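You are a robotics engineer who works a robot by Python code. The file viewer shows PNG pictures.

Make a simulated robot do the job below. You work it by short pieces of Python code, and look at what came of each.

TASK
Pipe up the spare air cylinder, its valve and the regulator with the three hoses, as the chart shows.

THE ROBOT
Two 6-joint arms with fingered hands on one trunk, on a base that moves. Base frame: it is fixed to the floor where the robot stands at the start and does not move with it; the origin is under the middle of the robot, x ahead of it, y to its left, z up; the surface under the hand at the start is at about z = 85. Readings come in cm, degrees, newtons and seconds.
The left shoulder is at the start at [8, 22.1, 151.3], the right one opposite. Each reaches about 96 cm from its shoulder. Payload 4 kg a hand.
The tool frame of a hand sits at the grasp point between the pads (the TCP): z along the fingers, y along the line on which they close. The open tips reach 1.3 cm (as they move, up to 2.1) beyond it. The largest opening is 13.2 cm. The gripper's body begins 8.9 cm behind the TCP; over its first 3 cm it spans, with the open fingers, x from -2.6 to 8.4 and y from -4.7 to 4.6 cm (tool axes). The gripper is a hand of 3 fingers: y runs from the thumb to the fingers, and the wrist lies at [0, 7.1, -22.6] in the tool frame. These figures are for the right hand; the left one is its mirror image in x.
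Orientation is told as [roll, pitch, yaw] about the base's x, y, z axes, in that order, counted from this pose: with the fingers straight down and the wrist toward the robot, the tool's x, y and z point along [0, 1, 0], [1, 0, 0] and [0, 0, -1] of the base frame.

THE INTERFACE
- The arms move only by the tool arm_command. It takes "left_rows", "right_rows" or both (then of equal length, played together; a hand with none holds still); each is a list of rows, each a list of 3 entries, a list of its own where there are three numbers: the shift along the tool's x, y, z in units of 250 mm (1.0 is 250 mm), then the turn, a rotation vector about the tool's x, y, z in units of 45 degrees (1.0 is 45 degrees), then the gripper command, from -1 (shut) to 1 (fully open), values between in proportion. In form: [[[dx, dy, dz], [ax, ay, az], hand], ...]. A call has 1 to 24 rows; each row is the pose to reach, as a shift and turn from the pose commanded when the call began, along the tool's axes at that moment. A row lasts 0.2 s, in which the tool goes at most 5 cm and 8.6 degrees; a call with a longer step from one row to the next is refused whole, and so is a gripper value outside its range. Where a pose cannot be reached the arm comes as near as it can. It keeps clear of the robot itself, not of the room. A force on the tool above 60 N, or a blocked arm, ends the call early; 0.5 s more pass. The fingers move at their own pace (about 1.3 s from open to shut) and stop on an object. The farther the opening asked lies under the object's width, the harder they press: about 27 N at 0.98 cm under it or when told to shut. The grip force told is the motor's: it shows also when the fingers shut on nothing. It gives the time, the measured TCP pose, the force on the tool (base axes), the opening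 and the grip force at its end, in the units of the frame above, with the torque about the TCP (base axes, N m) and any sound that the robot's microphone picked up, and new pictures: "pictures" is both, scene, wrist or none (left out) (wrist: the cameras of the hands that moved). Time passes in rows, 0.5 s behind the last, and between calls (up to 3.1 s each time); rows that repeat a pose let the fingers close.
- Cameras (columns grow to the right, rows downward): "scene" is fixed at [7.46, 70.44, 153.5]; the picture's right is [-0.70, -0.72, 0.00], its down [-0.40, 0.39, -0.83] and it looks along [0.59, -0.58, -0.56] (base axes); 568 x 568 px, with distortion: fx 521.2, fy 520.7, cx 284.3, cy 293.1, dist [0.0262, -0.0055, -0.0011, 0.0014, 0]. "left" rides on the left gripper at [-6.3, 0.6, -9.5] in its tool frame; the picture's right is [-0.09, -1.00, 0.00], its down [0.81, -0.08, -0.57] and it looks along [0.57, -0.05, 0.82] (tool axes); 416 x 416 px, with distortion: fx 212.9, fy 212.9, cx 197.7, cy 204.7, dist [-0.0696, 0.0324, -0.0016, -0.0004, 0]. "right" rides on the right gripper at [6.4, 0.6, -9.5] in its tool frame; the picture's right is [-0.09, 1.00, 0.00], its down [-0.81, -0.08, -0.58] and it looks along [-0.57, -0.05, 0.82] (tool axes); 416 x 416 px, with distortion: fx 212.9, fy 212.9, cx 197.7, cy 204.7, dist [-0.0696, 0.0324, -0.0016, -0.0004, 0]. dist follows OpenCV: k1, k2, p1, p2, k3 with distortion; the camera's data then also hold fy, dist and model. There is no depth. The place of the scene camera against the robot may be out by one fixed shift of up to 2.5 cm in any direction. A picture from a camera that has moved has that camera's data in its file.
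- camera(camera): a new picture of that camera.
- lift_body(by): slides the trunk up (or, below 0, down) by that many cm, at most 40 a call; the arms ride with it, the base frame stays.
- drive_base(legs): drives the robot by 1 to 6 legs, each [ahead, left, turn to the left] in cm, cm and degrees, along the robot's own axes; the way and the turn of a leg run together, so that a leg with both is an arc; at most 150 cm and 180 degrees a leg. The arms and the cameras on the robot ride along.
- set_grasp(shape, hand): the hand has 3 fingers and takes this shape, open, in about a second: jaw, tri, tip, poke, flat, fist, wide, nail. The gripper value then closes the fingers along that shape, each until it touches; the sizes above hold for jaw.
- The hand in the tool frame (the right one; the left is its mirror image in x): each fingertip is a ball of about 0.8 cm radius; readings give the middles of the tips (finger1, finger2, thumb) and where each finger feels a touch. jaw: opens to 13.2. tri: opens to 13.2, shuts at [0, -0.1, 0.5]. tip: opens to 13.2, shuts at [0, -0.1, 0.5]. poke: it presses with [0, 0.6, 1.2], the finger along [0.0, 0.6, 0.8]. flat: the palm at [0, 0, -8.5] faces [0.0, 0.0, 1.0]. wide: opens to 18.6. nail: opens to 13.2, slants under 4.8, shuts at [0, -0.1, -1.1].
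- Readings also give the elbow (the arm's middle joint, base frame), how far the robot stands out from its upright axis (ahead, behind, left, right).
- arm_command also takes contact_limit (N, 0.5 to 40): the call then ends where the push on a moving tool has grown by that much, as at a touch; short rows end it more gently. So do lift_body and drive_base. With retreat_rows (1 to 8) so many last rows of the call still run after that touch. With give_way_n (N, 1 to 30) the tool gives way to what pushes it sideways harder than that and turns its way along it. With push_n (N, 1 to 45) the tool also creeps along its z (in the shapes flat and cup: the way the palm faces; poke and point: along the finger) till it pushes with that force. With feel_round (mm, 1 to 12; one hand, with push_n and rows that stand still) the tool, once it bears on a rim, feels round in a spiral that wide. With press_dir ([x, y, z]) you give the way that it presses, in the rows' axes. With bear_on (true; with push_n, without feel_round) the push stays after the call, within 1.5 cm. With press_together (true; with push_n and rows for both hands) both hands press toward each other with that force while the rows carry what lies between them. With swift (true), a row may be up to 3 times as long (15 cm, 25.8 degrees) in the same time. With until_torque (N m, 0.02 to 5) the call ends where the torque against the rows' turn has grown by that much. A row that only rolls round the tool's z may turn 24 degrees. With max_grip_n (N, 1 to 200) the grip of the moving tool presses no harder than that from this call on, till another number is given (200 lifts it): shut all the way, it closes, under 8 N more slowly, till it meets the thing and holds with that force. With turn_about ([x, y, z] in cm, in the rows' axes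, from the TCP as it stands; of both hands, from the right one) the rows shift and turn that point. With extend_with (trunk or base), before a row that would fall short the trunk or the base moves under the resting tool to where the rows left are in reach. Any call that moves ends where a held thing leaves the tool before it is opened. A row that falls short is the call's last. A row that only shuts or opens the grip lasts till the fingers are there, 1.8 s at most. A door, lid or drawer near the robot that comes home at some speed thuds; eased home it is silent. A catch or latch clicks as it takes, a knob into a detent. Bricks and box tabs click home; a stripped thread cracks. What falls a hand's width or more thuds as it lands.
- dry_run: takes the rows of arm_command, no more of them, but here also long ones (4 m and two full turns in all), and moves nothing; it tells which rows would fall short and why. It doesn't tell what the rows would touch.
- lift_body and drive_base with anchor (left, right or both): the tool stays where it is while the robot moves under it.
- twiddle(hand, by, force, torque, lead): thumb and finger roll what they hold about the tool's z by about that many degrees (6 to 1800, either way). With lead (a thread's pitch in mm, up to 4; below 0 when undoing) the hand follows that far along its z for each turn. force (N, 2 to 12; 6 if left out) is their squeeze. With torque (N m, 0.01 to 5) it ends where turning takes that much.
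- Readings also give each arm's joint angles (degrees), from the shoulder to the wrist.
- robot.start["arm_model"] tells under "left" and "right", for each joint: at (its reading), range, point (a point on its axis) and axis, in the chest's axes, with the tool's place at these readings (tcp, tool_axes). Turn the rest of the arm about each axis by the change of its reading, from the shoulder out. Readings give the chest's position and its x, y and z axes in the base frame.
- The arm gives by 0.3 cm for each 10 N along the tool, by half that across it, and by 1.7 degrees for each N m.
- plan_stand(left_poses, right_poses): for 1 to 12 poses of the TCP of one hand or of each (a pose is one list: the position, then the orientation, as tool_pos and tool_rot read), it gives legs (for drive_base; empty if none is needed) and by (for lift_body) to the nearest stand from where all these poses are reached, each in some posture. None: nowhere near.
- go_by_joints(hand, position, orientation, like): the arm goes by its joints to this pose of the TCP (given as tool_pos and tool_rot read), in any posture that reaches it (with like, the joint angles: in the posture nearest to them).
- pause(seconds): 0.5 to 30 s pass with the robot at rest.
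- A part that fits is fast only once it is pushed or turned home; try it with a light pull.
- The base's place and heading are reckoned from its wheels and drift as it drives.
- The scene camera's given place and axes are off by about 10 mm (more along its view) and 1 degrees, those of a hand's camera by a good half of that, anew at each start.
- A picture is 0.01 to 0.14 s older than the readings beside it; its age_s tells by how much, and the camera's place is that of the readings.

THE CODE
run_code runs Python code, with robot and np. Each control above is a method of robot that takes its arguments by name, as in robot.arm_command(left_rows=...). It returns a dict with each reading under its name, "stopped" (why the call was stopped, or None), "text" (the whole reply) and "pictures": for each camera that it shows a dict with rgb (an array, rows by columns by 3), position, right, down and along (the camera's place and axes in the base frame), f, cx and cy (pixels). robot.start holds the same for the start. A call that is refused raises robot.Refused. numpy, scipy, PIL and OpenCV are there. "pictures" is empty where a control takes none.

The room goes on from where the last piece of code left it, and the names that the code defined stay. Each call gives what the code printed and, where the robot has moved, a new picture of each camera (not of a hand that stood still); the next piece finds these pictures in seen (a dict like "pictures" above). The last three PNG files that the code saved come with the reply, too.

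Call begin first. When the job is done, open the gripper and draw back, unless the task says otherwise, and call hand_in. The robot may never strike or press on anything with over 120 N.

Request:
begin()

```text
The code runs in /workdir/runs/start0.
time: 0.0
left_tool_pos: [72.76, 22.08, 98.74]
left_tool_rot: [0.0, -28.7, 0.0]
left_ft_force: [0.1, 0.1, 1.4]
left_ft_torque: [0.03, -0.03, 0.02]
left_gripper_width: 13.18
left_grip_force: 0.1
left_shape: jaw
left_fingertips: [[-1.22, 7.49, 0.51], [1.19, 7.38, 0.57], [0.09, -7.46, 0.38]]
left_joint angles: [0.0, 36.6, 0.0, 57.7, 0.0, -105.4, 0.0]
left_elbow: [33.41, 22.13, 123.72]
right_tool_pos: [66.34, -15.64, 98.71]
right_tool_rot: [-0.1, 0.1, 0.0]
right_ft_force: [-0.3, 0.4, 0.7]
right_ft_torque: [0.01, -0.03, 0.02]
right_gripper_width: 13.19
right_grip_force: 0.1
right_shape: jaw
right_fingertips: [[1.17, 7.34, 0.5], [-1.18, 7.29, 0.59], [-0.05, -7.51, 0.36]]
right_joint angles: [-5.6, 55.6, 0.0, 20.4, 4.0, -115.7, 6.1]
right_elbow: [41.04, -18.79, 133.42]
trunk travel left (down, up): [-76.6, 7.4]
robot x, y, heading: [-0.09, -0.14, -0.1]
stands out: [80.7, 29.0, 29.3, 29.9]
chest position: [0.59, 0.04, 151.4]
chest axes: [[1.0, 0.0, -0.0039], [0.0, 1.0, -0.0002], [0.0039, 0.0002, 1.0]]
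at 0 s; pictures: scene, right, left
```

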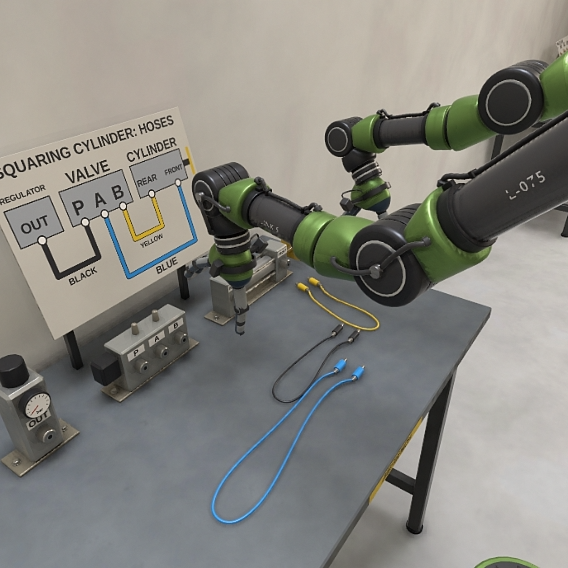

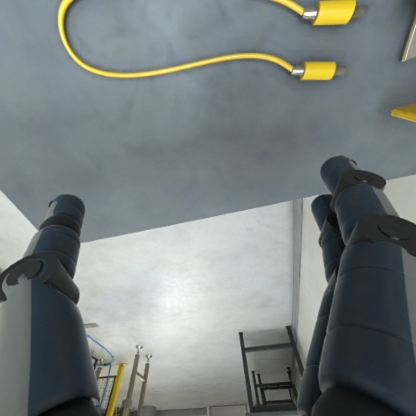

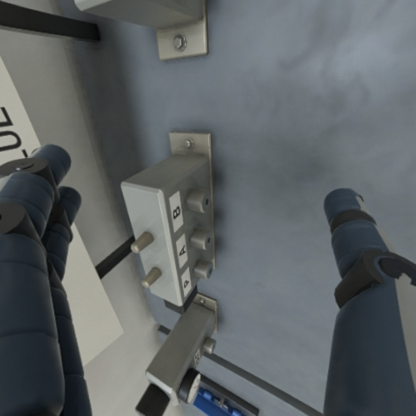

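```python
import numpy as np, cv2
from PIL import Image
print(robot.start.keys())
for k,v in robot.start['pictures'].items():
    print(k,{a:b for a,b in v.items() if a!='rgb'})
print(robot.start['arm_model'])
im=Image.fromarray(robot.start['pictures']['scene']['rgb'])
im.resize((1420,1420),Image.LANCZOS).save('s.png')
im.crop((0,90,220,350)).resize((880,1040),Image.LANCZOS).save('c.png')
```

```text
dict_keys(['stopped', 'text', 'time', 'left_tool_pos', 'left_tool_rot', 'left_ft_force', 'left_ft_torque', 'left_gripper_width', 'left_grip_force', 'left_shape', 'left_fingertips', 'left_joint angles', 'left_elbow', 'right_tool_pos', 'right_tool_rot', 'right_ft_force', 'right_ft_torque', 'right_gripper_width', 'right_grip_force', 'right_shape', 'right_fingertips', 'right_joint angles', 'right_elbow', 'trunk travel left (down, up)', 'robot x, y, heading', 'stands out', 'chest position', 'chest axes', 'pictures', 'arm_model'])
scene {'position': array([  7.46,  70.44, 153.5 ]), 'right': array([-0.6972, -0.7168,  0.    ]), 'down': array([-0.4002,  0.3892, -0.8297]), 'along': array([ 0.5947, -0.5785, -0.5583]), 'f': 521.2, 'cx': 284.3, 'cy': 293.1, 'fy': 520.7, 'dist': array([ 0.0262, -0.0055, -0.0011,  0.0014,  0.    ]), 'model': 'radial', 'age_s': 0.077}
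right {'position': array([ 67.06,  -9.35, 108.03]), 'right': array([ 0.9959, -0.0907, -0.0017]), 'down': array([-0.0733, -0.8152,  0.5746]), 'along': array([-0.0536, -0.5721, -0.8184]), 'f': 212.9, 'cx': 197.7, 'cy': 204.7, 'fy': 212.9, 'dist': array([-0.0696,  0.0324, -0.0016, -0.0004,  0.    ]), 'model': 'radial', 'age_s': 0.038}
left {'position': array([ 68.94,  15.84, 107.34]), 'right': array([-0.8738, -0.094 , -0.4771]), 'down': array([-0.3432,  0.8142,  0.4682]), 'along': array([ 0.3445,  0.5729, -0.7437]), 'f': 212.9, 'cx': 197.7, 'cy': 204.7, 'fy': 212.9, 'dist': array([-0.0696,  0.0324, -0.0016, -0.0004,  0.    ]), 'model': 'radial', 'age_s': 0.049}
{'left': {'at': [0.01, 36.55, 0.0, 57.71, 0.01, -105.44, 0.05], 'range': [[-107.0, 107.0], [-66.0, 124.0], [0.0, 0.0], [2.0, 147.0], [-164.0, 164.0], [-115.0, 115.0], [-172.0, 172.0]], 'point': [[7.37, 22.05, 10.41], [7.41, 22.05, 0.05], [14.15, 22.05, -8.96], [32.9, 22.06, -27.72], [44.11, 22.06, -30.65], [67.29, 22.06, -28.83], [65.96, 22.06, -35.7]], 'axis': [[-0.0039, -0.0002, 1.0], [0.0001, -1.0, -0.0002], [0.0, 0.0, 0.0], [0.0001, -1.0, -0.0002], [-0.9969, -0.0001, -0.0782], [0.0001, -1.0, 0.0], [0.1901, 0.0, 0.9818]], 'slides': [False, False, False, False, False, False, False], 'tcp': [72.06, 22.07, -51.98], 'tool_axes': [[-0.0009, 1.0, 0.0002], [0.8743, 0.0007, 0.4854], [0.4854, 0.0006, -0.8743]]}, 'right': {'at': [-5.63, 55.62, 0.0, 20.42, 3.99, -115.73, 6.06], 'range': [[-107.0, 107.0], [-66.0, 124.0], [0.0, 0.0], [2.0, 147.0], [-164.0, 164.0], [-115.0, 115.0], [-172.0, 172.0]], 'point': [[7.37, -22.12, 10.4], [7.41, -22.11, 0.04], [16.68, -21.2, -6.28], [40.41, -18.86, -17.87], [50.1, -17.91, -24.16], [72.58, -15.7, -29.68], [68.11, -15.7, -35.07]], 'axis': [[0.0039, 0.0002, -1.0], [0.0981, -0.9952, 0.0002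], [0.0, 0.0, 0.0], [0.0981, -0.9952, 0.0002], [0.9667, 0.0952, -0.2374], [0.0814, -0.9944, -0.0675], [-0.6381, 0.0, -0.7699]], 'slides': [False, False, False, False, False, False, False], 'tcp': [65.65, -15.69, -52.28], 'tool_axes': [[-0.0001, 1.0, 0.0001], [1.0, 0.0001, 0.0061], [0.0061, 0.0001, -1.0]]}}
at 0 s; pictures: s.png, c.png
```

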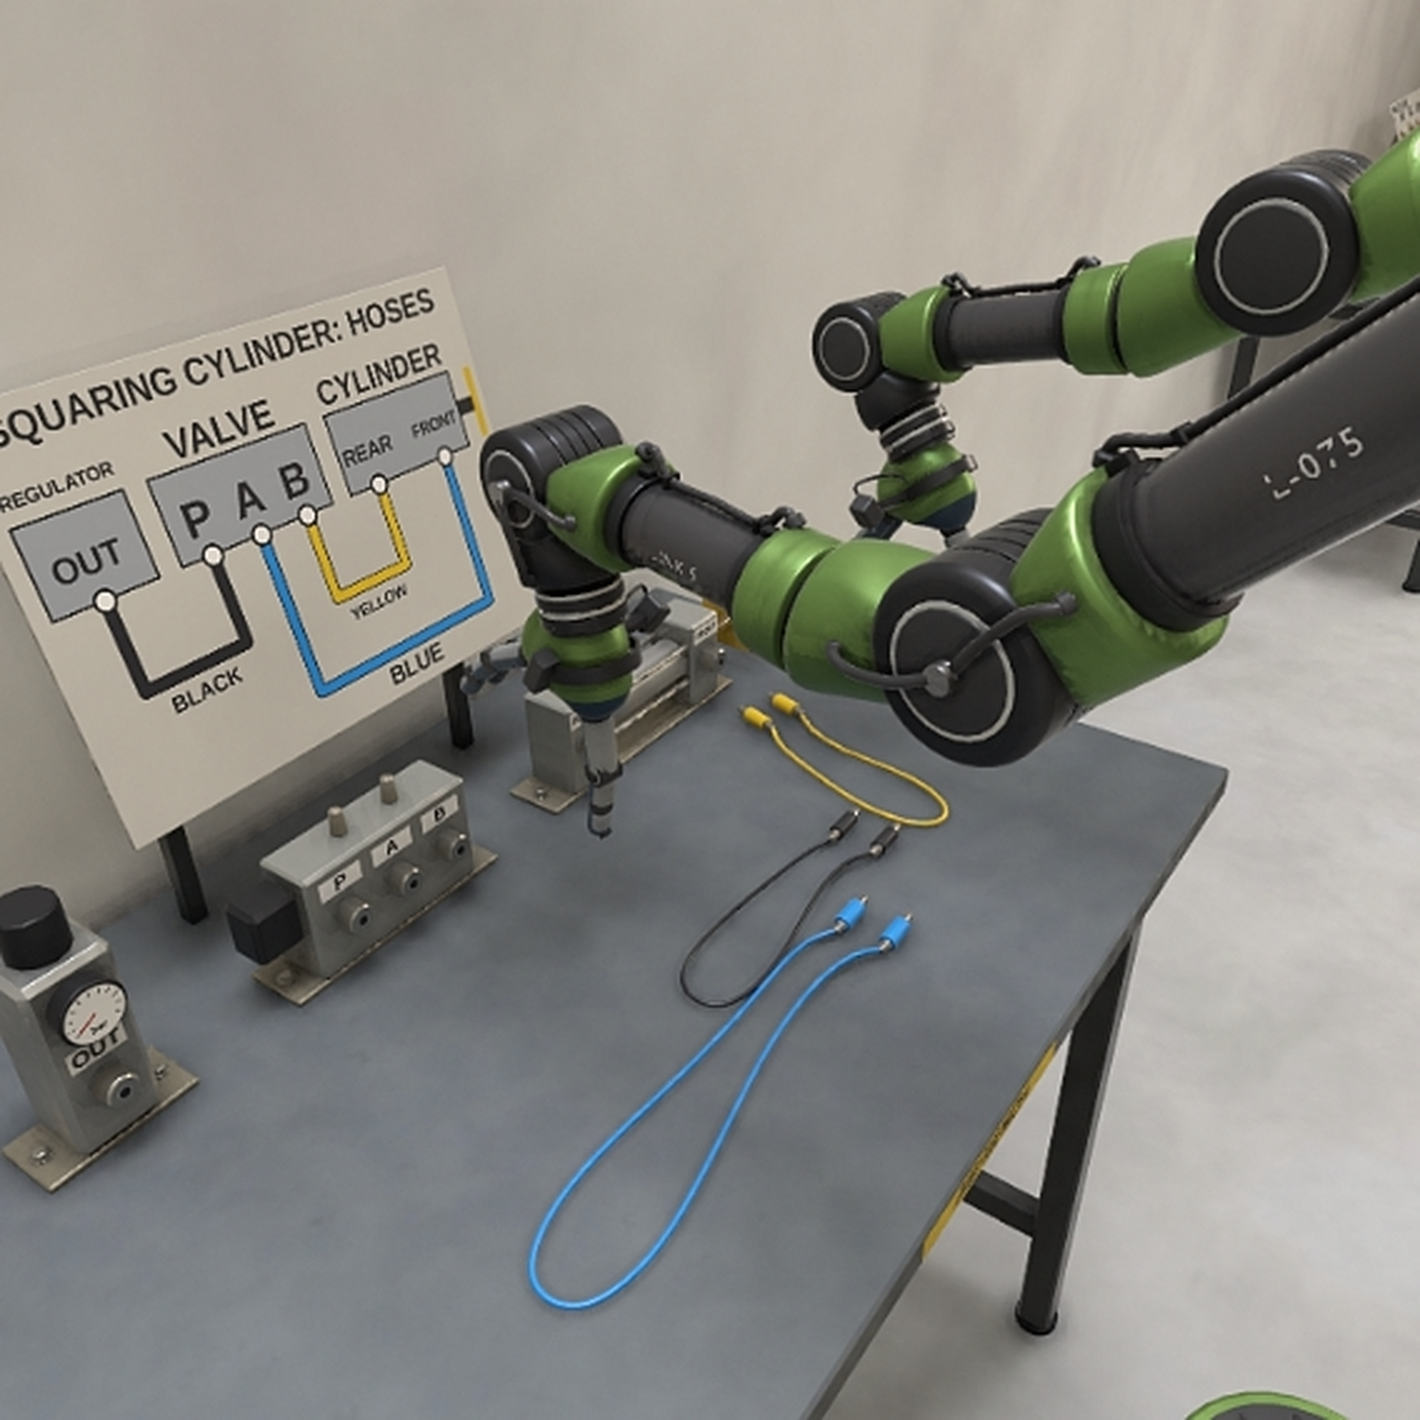

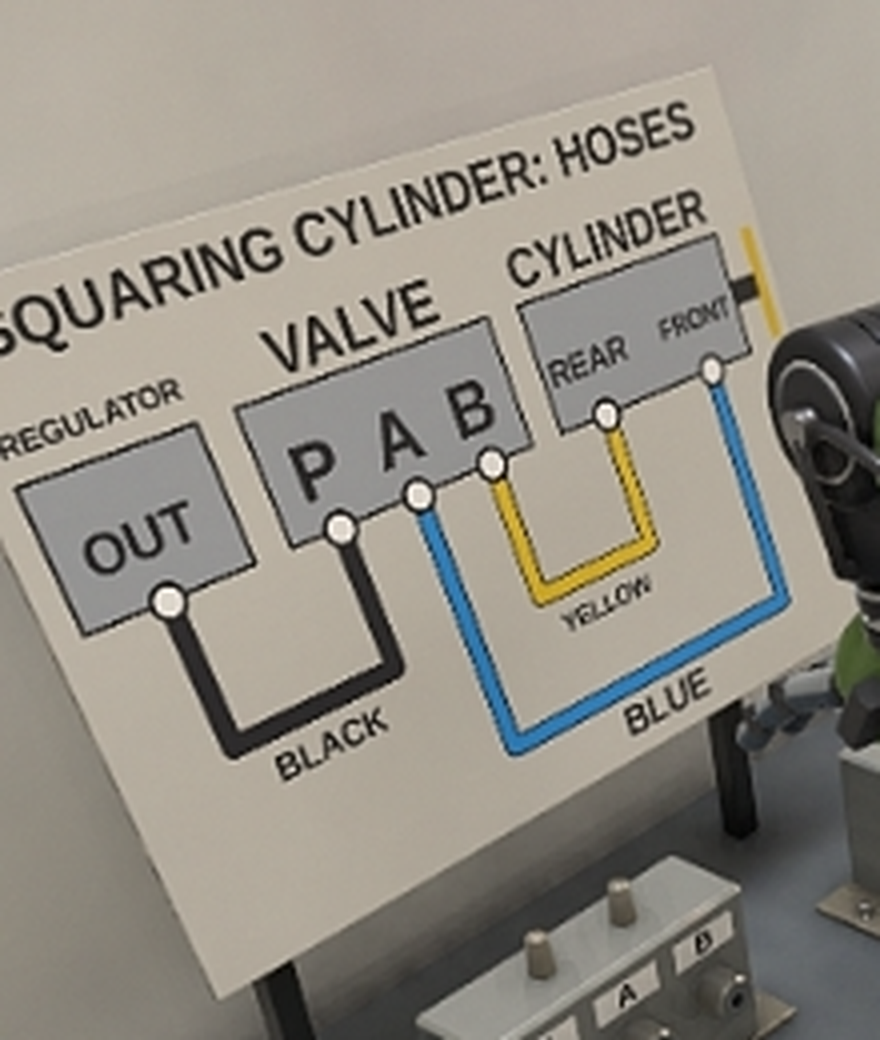

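```python
from scipy.spatial.transform import Rotation as Rot
np.set_printoptions(precision=2,suppress=True,linewidth=150)
R0=np.array([[0,1,0],[1,0,0],[0,0,-1.]]).T
def rpy2R(r): return Rot.from_euler('xyz',r,degrees=True).as_matrix()@R0
def R2rpy(R): return Rot.from_matrix(R@R0.T).as_euler('xyz',degrees=True)
def Kd(c):
    return np.array([[c['f'],0,c['cx']],[0,c.get('fy',c['f']),c['cy']],[0,0,1.]]),np.array(c['dist'],float)
def camR(c):
    M=np.array([c['right'],c['down'],c['along']],float).T
    U,_,Vt=np.linalg.svd(M); return U@Vt
def ray(c,uv):
    K,d=Kd(c)
    p=cv2.undistortPointsIter(np.array([[uv]],float),K,d,None,None,(3,50,1e-9))[0,0]
    v=camR(c)@np.array([p[0],p[1],1]); return np.array(c['position'],float),v/np.linalg.norm(v)
def onz(c,uv,z):
    o,v=ray(c,uv); return o+v*(z-o[2])/v[2]
def proj(c,P):
    K,d=Kd(c); P=np.atleast_2d(P).astype(float)
    q=(P-np.array(c['position']))@camR(c)
    return cv2.projectPoints(q,np.zeros(3),np.zeros(3),K,d)[0][:,0]
def tri(obs):
    A=np.zeros((3,3));b=np.zeros(3)
    for c,uv in obs:
        o,v=ray(c,uv);M=np.eye(3)-np.outer(v,v);A+=M;b+=M@o
    P=np.linalg.solve(A,b)
    return P,[proj(c,P)[0]-np.array(uv) for c,uv in obs]
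S0=robot.start['pictures']
sc=S0['scene']
for n,uv in dict(y1=(757,716),y2=(786,704),k1=(845,823),k2=(886,840),b1=(851,912),b2=(896,933),bl=(570,1305),kl=(710,1005),yl=(945,815),tc=(1228,768),te=(805,1419),tb=(1085,722)).items():
    print(n,onz(sc,np.array(uv)/2.5,85.7))
for n,uv in dict(reg1=(52,1190),reg2=(200,1080),v1=(300,1005),v2=(497,857),c1=(556,812),c2=(732,680),leg1=(195,922),leg2=(462,748)).items():
    print(n,onz(sc,np.array(uv)/2.5,85.2))
print(tri([(sc,(462/2.5,848/2.5)),(S0['left'],(207,201))]))
print(tri([(sc,(413/2.5,882/2.5)),(S0['left'],(209,241))]))
print(tri([(sc,(364/2.5,918/2.5)),(S0['left'],(210,271))]))
print(onz(S0['right'],(319,70),85.7),onz(S0['right'],(335,12),85.7))
```

```text
y1 [78.67 -4.96 85.7 ]
y2 [78.19 -8.47 85.7 ]
k1 [61.98  1.59 85.7 ]
k2 [58.11  0.89 85.7 ]
b1 [54.31  9.74 85.7 ]
b2 [50.39  9.1  85.7 ]
bl [43.84 46.12 85.7 ]
kl [54.86 24.42 85.7 ]
yl [56.79 -5.35 85.7 ]
tc [ 43.49 -28.9   85.7 ]
te [30.33 41.39 85.7 ]
tb [ 56.44 -26.3   85.7 ]
reg1 [72.32 63.82 85.2 ]
reg2 [74.16 53.35 85.2 ]
v1 [75.67 45.08 85.2 ]
v2 [79.34 25.04 85.2 ]
c1 [80.74 17.75 85.2 ]
c2 [85.51 -8.44 85.2 ]
leg1 [89.17 46.39 85.2 ]
leg2 [94.41 17.88 85.2 ]
(array([76.78, 29.16, 89.47]), [array([2.63, 2.  ]), array([-5.44,  1.82])])
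(array([75.59, 34.38, 89.85]), [array([2.57, 2.15]), array([-4.83,  1.54])])
(array([74.57, 39.24, 90.05]), [array([2.25, 2.01]), array([-3.84,  1.22])])
[ 77.93 -11.1   85.7 ] [78.25 -7.23 85.7 ]
at 0 s; pictures: none, as the robot has not moved
```

```python
import pickle
ST=dict(robot.start)
GR={'left':1.0,'right':1.0}
def upd(r):
    for k,v in r.items():
        if k not in('pictures','text'): ST[k]=v
    return r
def pose(h): return np.array(ST[h+'_tool_pos'],float),rpy2R(ST[h+'_tool_rot'])
def brief(r,h):
    print('t',r.get('time'),'stop',r.get('stopped'),h,np.array(r[h+'_tool_pos']),np.array(r[h+'_tool_rot']),'F',np.array(r[h+'_ft_force']),'w',r[h+'_gripper_width'],'gf',r[h+'_grip_force'],'J',np.array(r[h+'_joint angles']))
def mkrows(h,P,R,g=None,step=3.0,astep=7.0,start=None,n=None):
    p0,Rc=start if start is not None else pose(h)
    d=Rc.T@(np.array(P,float)-p0); rv=Rot.from_matrix(Rc.T@R).as_rotvec(degrees=True)
    if n is None: n=max(1,int(np.ceil(max(np.linalg.norm(d)/step,np.linalg.norm(rv)/astep))))
    g=GR[h] if g is None else g
    return [[list(d*(i/n)/25),list(rv*(i/n)/45),float(g)] for i in range(1,n+1)]
def move(h,P=None,R=None,g=None,step=3.0,astep=7.0,quiet=False,**kw):
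    p0,Rc=pose(h)
    P=p0 if P is None else np.array(P,float)
    R=Rc if R is None else (rpy2R(R) if np.ndim(R)==1 else R)
    if g is not None: GR[h]=g
    while True:
        rows=mkrows(h,P,R,None,step,astep)
        r=upd(robot.arm_command(**{h+'_rows':rows[:24]},**kw))
        if len(rows)<=24 or r['stopped']: break
    if not quiet: brief(r,h)
    return r
def dry(h,P,R):
    R=(rpy2R(R) if np.ndim(R)==1 else R)
    r=robot.dry_run(**{h+'_rows':mkrows(h,P,R,n=12)}); print(r['text']); return r
VIEWS=[]
def snap(cam,tag=''):
    r=robot.camera(camera=cam); c=dict(r['pictures'][cam]); c['cam']=cam;c['tag']=tag
    if cam!='scene':
        c['tp'],c['tR']=pose(cam)
    c['base']=ST['robot x, y, heading']; VIEWS.append(c); c['id']=len(VIEWS)-1
    return c
def show(c,name='a.png',box=None,s=3,pts=None,grid=0):
    im=c['rgb'] if isinstance(c,dict) else c
    if box is None: box=(0,0,im.shape[1],im.shape[0])
    x0,y0,x1,y1=[int(b) for b in box]
    x0=max(x0,0);y0=max(y0,0);x1=min(x1,im.shape[1]);y1=min(y1,im.shape[0])
    o=cv2.resize(np.ascontiguousarray(im[y0:y1,x0:x1]),None,fx=s,fy=s,interpolation=cv2.INTER_CUBIC)
    f=lambda u,v:(int(round((u-x0+.5)*s-.5)),int(round((v-y0+.5)*s-.5)))
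    if grid:
        for u in range((x0//grid+1)*grid,x1,grid):
            cv2.line(o,(f(u,0)[0],0),(f(u,0)[0],8),(255,0,0),1);cv2.putText(o,str(u),(f(u,0)[0]-12,20),0,.4,(255,0,0),1)
            for v in range((y0//grid+1)*grid,y1,grid): cv2.circle(o,f(u,v),1,(255,0,0),-1)
        for v in range((y0//grid+1)*grid,y1,grid):
            cv2.line(o,(0,f(0,v)[1]),(8,f(0,v)[1]),(255,0,0),1);cv2.putText(o,str(v),(10,f(0,v)[1]+4),0,.4,(255,0,0),1)
    if pts is not None:
        for u,v in pts:
            if abs(u)<5000 and abs(v)<5000: cv2.circle(o,f(u,v),2,(255,0,255),-1)
    if name: Image.fromarray(o).save(name)
    return o
# own kinematics
AM=robot.start['arm_model']
def fk(h,q):
    m=AM[h];T=np.eye(4);pts=[]
    for i in range(7):
        a=np.array(m['axis'][i],float);p=np.array(m['point'][i],float)
        pts.append(T[:3,:3]@p+T[:3,3])
        if np.linalg.norm(a)<.5: continue
        Ri=Rot.from_rotvec(a/np.linalg.norm(a)*np.radians(q[i]-m['at'][i])).as_matrix()
        Ti=np.eye(4);Ti[:3,:3]=Ri;Ti[:3,3]=p-Ri@p;T=T@Ti
    return T[:3,:3]@np.array(m['tcp'])+T[:3,3],T[:3,:3]@np.array(m['tool_axes']).T,pts
from scipy.optimize import least_squares
def ik(h,P,R,base=(0,0,0),cz=151.4,q0=None):
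    Rb=Rot.from_euler('z',base[2],degrees=True).as_matrix();cp=np.array([base[0],base[1],cz])+Rb@np.array([.6,0,0])
    Pl=Rb.T@(np.array(P)-cp);Rl=Rb.T@R;idx=[0,1,3,4,5,6];rg=np.array(AM[h]['range'])[idx]
    def res(x):
        q=np.zeros(7);q[idx]=x;p,Rr,_=fk(h,q)
        return np.r_[p-Pl,Rot.from_matrix(Rr@Rl.T).as_rotvec()*20]
    q0=np.array(ST[h+'_joint angles'] if q0 is None else q0)[idx]
    s=least_squares(res,np.clip(q0,rg[:,0]+.1,rg[:,1]-.1),bounds=(rg[:,0],rg[:,1]))
    q=np.zeros(7);q[idx]=s.x;return q,round(float(np.linalg.norm(s.fun)),2)
print(onz(sc,(1040/2.5,1330/2.5),0),onz(sc,(500,557),20),onz(sc,(500,557),35))
def Rplug(psi,tilt=0):
    # right hand: plug heading psi (deg), hand leaning back by tilt
    return Rot.from_euler('z',psi,degrees=True).as_matrix()@Rot.from_euler('y',-tilt,degrees=True).as_matrix()@rpy2R([0,0,90])
for base,cz in [((0,0,0),151.4),((0,0,0),130),((0,40,10.6),130),((0,40,10.6),140)]:
    print(base,cz)
    for n,P,psi,t in [('OUT',(68,57,90),10.6,0),('OUT',(68,57,90),10.6,20),('A',(73,34,90),10.6,0),('FR',(80,-6,90),10.6,0),('FR',(80,-6,90),10.6,20),('y',(78,-11,86),8,0),('k',(62,1,86),-80,0),('b',(50,9,86),-80,0),('look',(62,-5,102),10,20)]:
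        print(' ',n,t,*ik('right',P,Rplug(psi,t),base,cz,q0=[0,40,0,60,0,-90,60]))
```

```text
[ 46.35 -24.71   0.  ] [ 22.31 -22.17  20.  ] [ 20.64 -11.76  35.  ]
(0, 0, 0) 151.4
  OUT 0 [-54.55  58.46   0.    12.11 -29.39 -57.06 -31.4 ] 28.6
  OUT 20 [-56.05  57.06   0.    12.11 -39.74 -53.73 -22.64] 26.61
  A 0 [-43.59  56.55   0.    12.12 -33.85 -62.39 -41.48] 18.26
  FR 0 [-17.15  54.01   0.    12.11 -42.91 -61.44 -63.07] 8.43
  FR 20 [-17.96  51.37   0.    12.11 -51.07 -54.4  -47.93] 4.61
  y 0 [-13.71  50.58   0.    12.11 -43.95 -59.32 -61.54] 8.09
  k 0 [-21.89  49.87   0.    12.12   7.68 -92.69  10.06] 4.23
  b 0 [-33.55  47.77   0.    12.12  15.07 -96.61  20.27] 0.38
  look 20 [-26.77  20.17   0.    85.3  -44.11 -97.57 -75.24] 0.0
(0, 0, 0) 130
  OUT 0 [-54.99  71.14   0.    12.11 -28.17 -69.9  -37.53] 22.89
  OUT 20 [-56.95  69.5    0.    12.11 -39.06 -65.63 -29.32] 20.21
  A 0 [-44.28  71.22   0.    12.11 -32.4  -80.64 -50.72] 12.74
  FR 0 [-17.94  70.35   0.    12.11 -39.51 -83.47 -77.41] 2.82
  FR 20 [-18.95  53.03   0.    44.01 -42.46 -85.78 -75.49] 0.0
  y 0 [-14.63  66.96   0.    12.11 -39.77 -82.85 -76.79] 1.6
  k 0 [ -21.83   70.54    0.      2.      8.36 -115.     12.63] 1.85
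  b 0 [ -34.45   21.46    0.     85.85   24.04 -115.     41.18] 11.61
  look 20 [ -26.92   32.27    0.    103.37  -51.51 -115.    -98.77] 1.26
(0, 40, 10.6) 130
  OUT 0 [ -28.33   70.05    0.     12.11  -35.13 -101.    -62.74] 0.27
  OUT 20 [ -31.64   45.74    0.     57.93  -45.45 -106.47  -63.54] 0.0
  A 0 [  -8.95   45.57    0.     60.48  -41.9  -108.1   -93.96] 0.0
  FR 0 [  26.34   62.97    0.     26.58  -37.1   -73.23 -110.62] 0.0
  FR 20 [  29.49   43.39    0.     62.29  -27.21  -70.91 -111.37] 0.0
  y 0 [  30.7    66.72    0.     12.11  -39.47  -63.15 -104.71] 0.29
  k 0 [  28.65   26.4     0.     78.78  -26.71 -115.    -46.1 ] 10.7
  b 0 [  25.11   -6.19    0.    120.14  -21.57 -115.    -39.68] 13.08
  look 20 [  35.49   28.17    0.    113.04  -22.76 -101.43 -130.33] 0.0
(0, 40, 10.6) 140
  OUT 0 [-28.24  62.3    0.    12.11 -34.35 -90.53 -56.96] 2.28
  OUT 20 [-31.66  46.19   0.    40.37 -43.25 -94.21 -51.39] 0.0
  A 0 [ -8.95  44.79   0.    45.22 -39.65 -95.92 -83.27] 0.0
  FR 0 [ 26.55  61.86   0.    12.11 -41.97 -57.74 -98.46] 1.75
  FR 20 [  29.51   42.83    0.     46.61  -31.12  -56.69 -102.58] 0.0
  y 0 [ 31.04  58.64   0.    12.11 -43.77 -52.3  -96.32] 2.87
  k 0 [  27.79   51.38    0.     22.5   -18.92 -115.    -29.29] 2.89
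  b 0 [  24.54   -0.62    0.    101.4   -18.93 -115.    -34.15] 8.64
  look 20 [  35.52   18.76    0.    107.76  -22.28  -87.84 -124.72] 0.0
at 0 s; pictures: none, as the robot has not moved
```

```python
cR0=snap('right','start');cL0=snap('left','start');cS0=snap('scene','start')
move('left',[66,26,110],[0,-28.7,0])
move('left',[52,40,112],[0,-10,-60])
move('right',[62,-12,106],[0,0,20])
move('right',[62,-5,103],Rplug(10,20))
c1=snap('right');cl1=snap('left');cs1=snap('scene')
show(c1,'a.png',grid=20);show(cl1,'b.png',grid=20);show(cs1,'c.png',s=2.5)
```

```text
t 1.8 stop None left [ 70.21  23.58 103.02] [ -0.1 -28.8   0. ] F [-0.9  1.2 -0.5] w 13.18 gf 0.0 J [   1.6   31.9    0.    72.8   -0.3 -115.8   -1.6]
t 2.0 stop None left [ 70.19  23.57 103.03] [ -0.1 -28.8   0. ] F [-0.1  0.4  0.4] w 13.18 gf 0.1 J [   1.5   31.9    0.    72.8   -0.3 -115.8   -1.6]
t 2.8 stop None right [ 66.5  -15.43  98.7 ] [-0.1  0.3  0.4] F [-0.6  0.8  0. ] w 13.19 gf 0.0 J [  -5.8   56.3    0.    19.3    3.7 -115.5    5.7]
t 3.7 stop None right [ 66.54 -15.29  98.69] [-0.4  0.2  2.4] F [ 0.4  1.2 -0.9] w 13.19 gf 0.0 J [  -6.2   56.4    0.    19.     2.5 -115.3    4.3]
at 4 s; pictures: scene, left, a.png, b.png, c.png
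```

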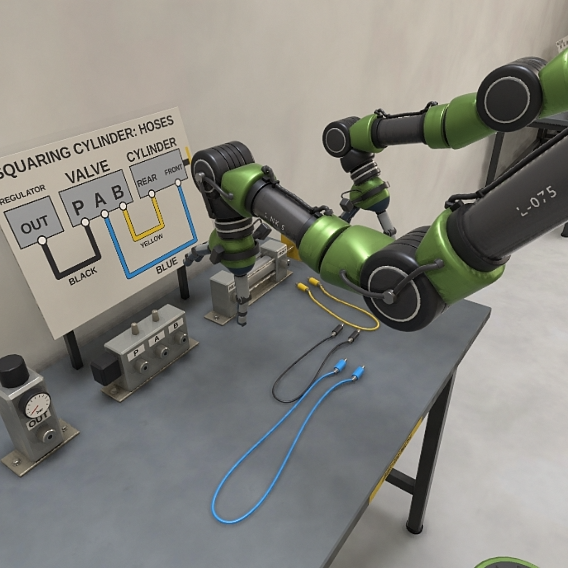

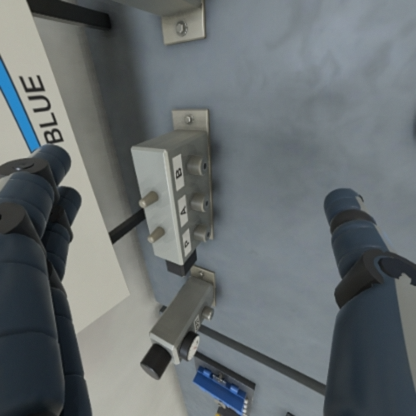

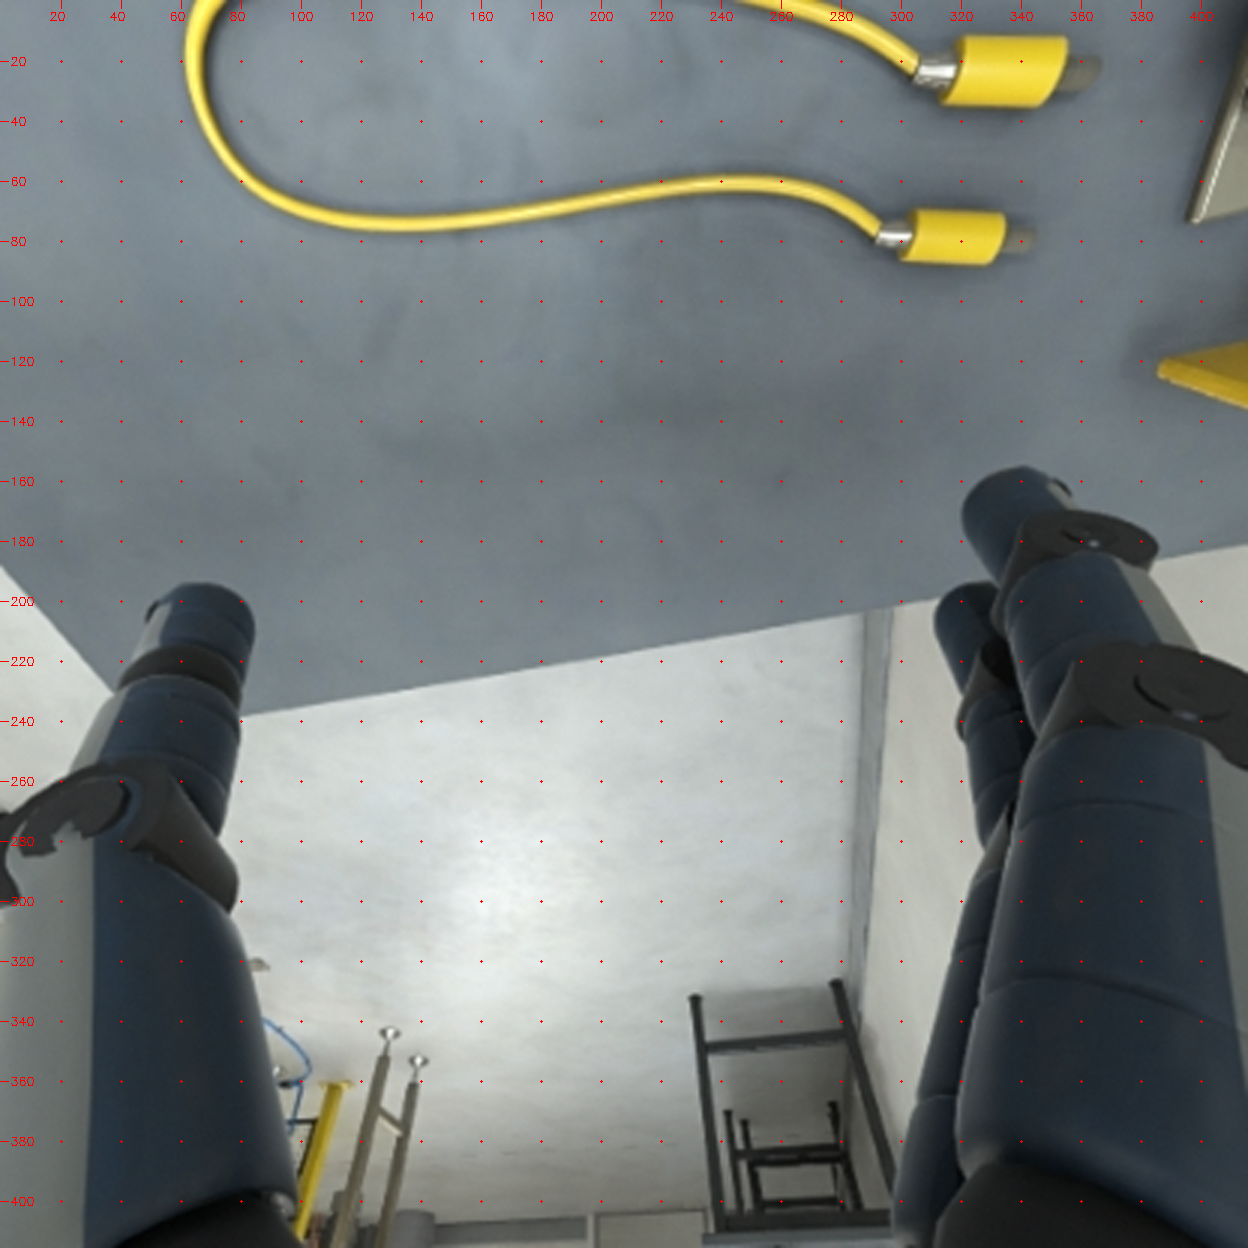

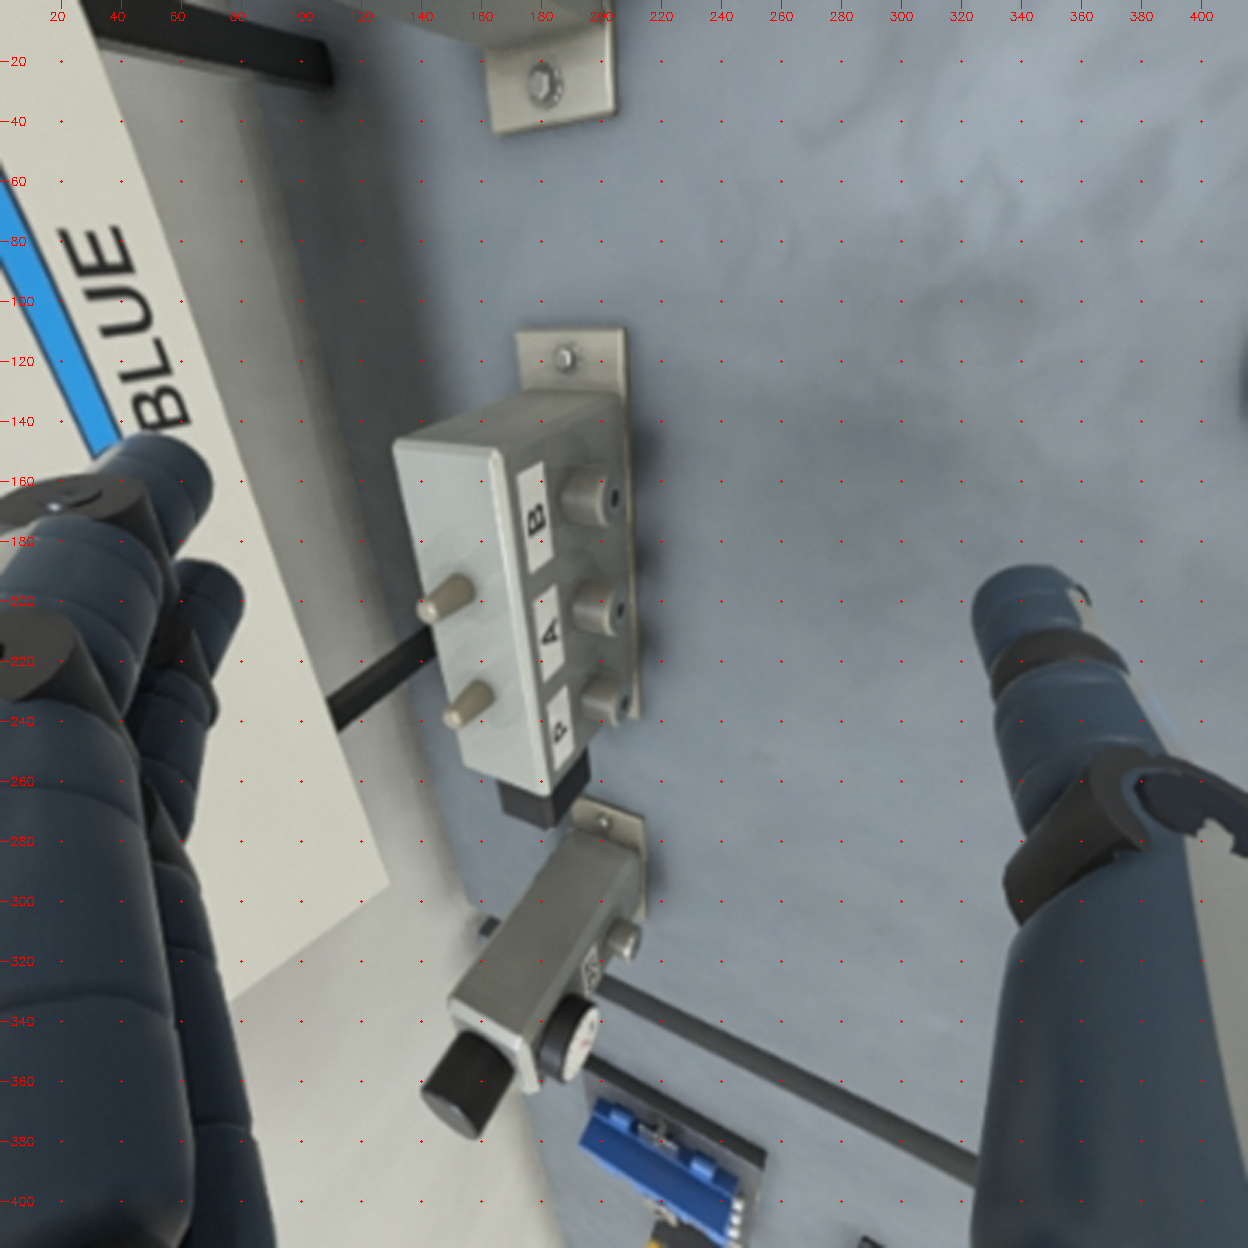

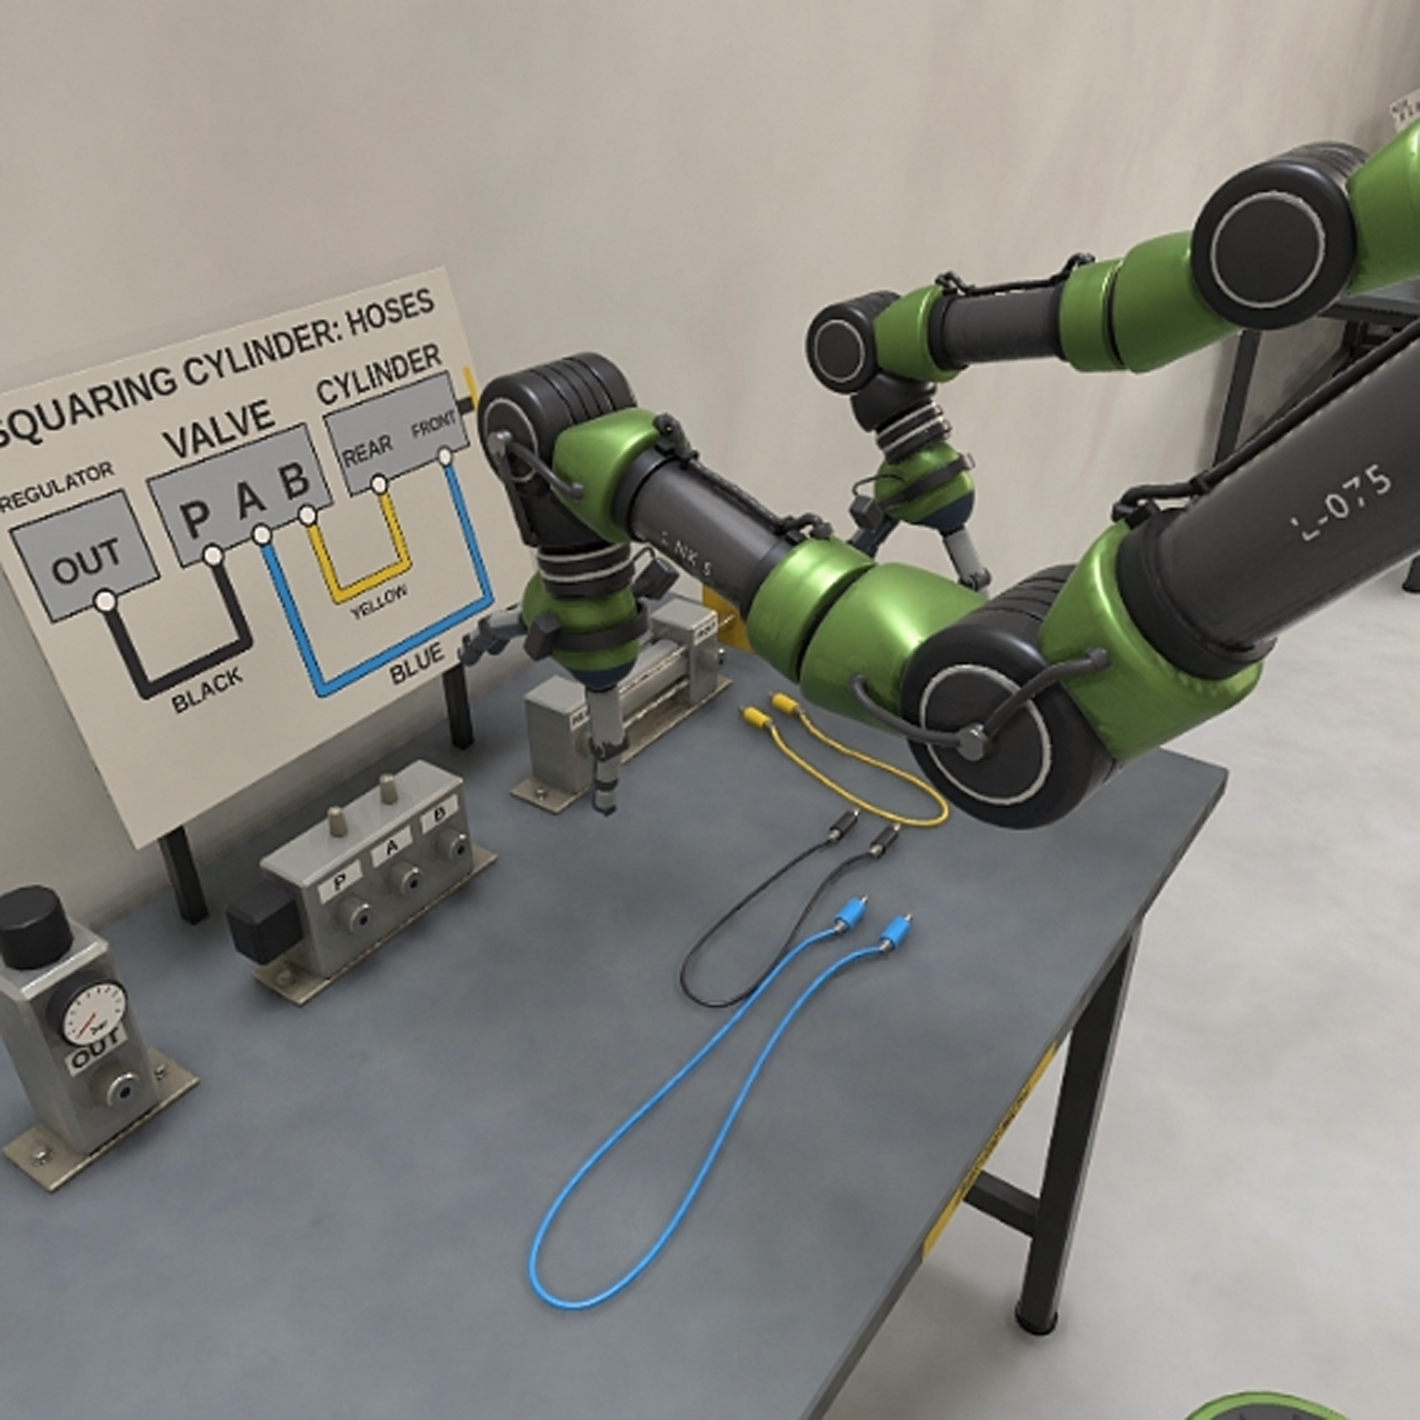

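```python
def chest():
    M=np.array(ST['chest axes'],float).T;U,_,Vt=np.linalg.svd(M);return np.array(ST['chest position'],float),U@Vt
def fkw(h,q):
    cp,cR=chest();p,R,pts=fk(h,q);return cp+cR@p,cR@R,[cp+cR@x for x in pts]
def ikw(h,P,R,q0=None,margin=1.0):
    idx=[0,1,3,4,5,6];rg=np.array(AM[h]['range'])[idx]+np.array([margin,-margin]);rg[2,0]=13
    def res(x):
        q=np.zeros(7);q[idx]=x;p,Rr,_=fkw(h,q)
        return np.r_[p-P,Rot.from_matrix(Rr@R.T).as_rotvec()*20]
    q0=np.array(ST[h+'_joint angles'] if q0 is None else q0,float)[idx]
    s=least_squares(res,np.clip(q0,rg[:,0]+.1,rg[:,1]-.1),bounds=(rg[:,0],rg[:,1]))
    q=np.zeros(7);q[idx]=s.x;return q,round(float(np.linalg.norm(s.fun)),2)
def jpath(h,P,R,q0=None):
    R=(rpy2R(R) if np.ndim(R)==1 else R);P=np.array(P,float)
    qa=np.array(ST[h+'_joint angles'],float);qb,e=ikw(h,P,R,q0)
    p0,Rc=pose(h);pa,Ra,_=fkw(h,qa)
    dp=p0-pa;dR=Rot.from_matrix(Rc@Ra.T).as_rotvec()
    def at(t):
        p,Rr,_=fkw(h,qa+(qb-qa)*t);return p+dp*(1-t),Rot.from_rotvec(dR*(1-t)).as_matrix()@Rr
    return at,qb,e
def follow(h,poses,quiet=False,**kw):
    for k in range(0,len(poses),24):
        p0,Rc=pose(h)
        rows=[[list(Rc.T@(p-p0)/25),list(Rot.from_matrix(Rc.T@R).as_rotvec(degrees=True)/45),float(GR[h])] for p,R in poses[k:k+24]]
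        r=upd(robot.arm_command(**{h+'_rows':rows},**kw))
        if r['stopped'] or np.linalg.norm(pose(h)[0]-poses[k:k+24][-1][0])>1.5:
            print('!!',r['text'][:400]);break
    if not quiet: brief(r,h)
    return r
def jmove(h,P,R,go=True,step=3.0,astep=6.,q0=None,zmin=None,**kw):
    at,qb,e=jpath(h,P,R,q0)
    S=[at(t) for t in np.linspace(0,1,41)]
    d=max(max(np.linalg.norm(a[0]-b[0])/step,Rot.from_matrix(a[1].T@b[1]).magnitude()*57.3/astep) for a,b in zip(S,S[1:]))
    n=max(1,int(np.ceil(d*40)));PP=np.array([s[0] for s in S])
    if not go or e>.1: print('q',qb,'err',e,'n',n,'min',PP.min(0),'max',PP.max(0));return None
    if zmin is not None and PP[:,2].min()<zmin: print('too low',PP.min(0));return None
    return follow(h,[at(i/n) for i in range(1,n+1)],**kw)
jmove('right',[62,-5,103],Rplug(10,20),go=False)
jmove('right',[60,-3,103],Rplug(10,10),go=False)
for P,R in [([55,42,108],[0,-30,-70]),([50,50,112],[0,-30,-60]),([50,45,110],[-30,-20,-60]),([45,50,112],[0,-50,0])]:
    jmove('left',P,R,go=False)
print(ST['chest position'],ST['chest axes'])
```

```text
q [-26.66  20.64   0.    86.63 -44.34 -98.63 -76.46] err 0.0 n 18 min [ 62.   -15.29  97.43] max [ 68.89  -4.87 103.  ]
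q [ -28.38   25.31    0.     81.19  -42.9  -106.71  -80.79] err 0.0 n 18 min [ 60.   -15.29  98.06] max [ 68.08  -2.97 103.  ]
q [  28.77   24.76    0.     91.86  -10.68 -114.   -103.53] err 0.33 n 12 min [ 55.08  23.59 103.02] max [ 70.19  42.07 107.82]
q [  40.     23.96    0.     97.97   -9.62 -114.   -105.84] err 2.65 n 15 min [ 50.52  23.59 103.02] max [ 70.19  50.64 110.58]
q [  29.     59.89    0.     19.94  -23.94 -114.   -111.32] err 6.21 n 16 min [ 53.6   23.59 101.96] max [ 70.55  47.15 108.1 ]
q [  49.31    2.52    0.    122.2     9.33 -114.    -44.49] err 1.54 n 14 min [ 45.13  23.59 103.02] max [ 70.19  50.02 111.33]
[0.59, 0.05, 151.4] [[1.0, 0.0, -0.0039], [0.0, 1.0, -0.0002], [0.0039, 0.0002, 1.0]]
at 4 s; pictures: none, as the robot has not moved
```

```python
jmove('left',[56,42,106],[0,-30,-70],zmin=100)
jmove('right',[62,-5,103],Rplug(10,20),zmin=96)
c1=snap('right');cl1=snap('left');cs1=snap('scene')
show(c1,'a.png',grid=20);show(cl1,'b.png',grid=20)
```

```text
t 6.8 stop None left [ 55.97  42.11 106.09] [  0.2 -30.4 -69.9] F [ 0.3 -0.3 -0.2] w 13.18 gf 0.0 J [  28.5   24.9    0.    89.1  -10.3 -111.9 -102.3]
t 11.5 stop None right [ 61.56  -4.95 103.13] [-20.2   0.   99.7] F [ 0.9  0.4 -0.4] w 13.19 gf 0.0 J [-27.   19.5   0.   88.7 -44.6 -99.4 -76.6]
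at 12 s; pictures: scene, right, left, a.png, b.png
```

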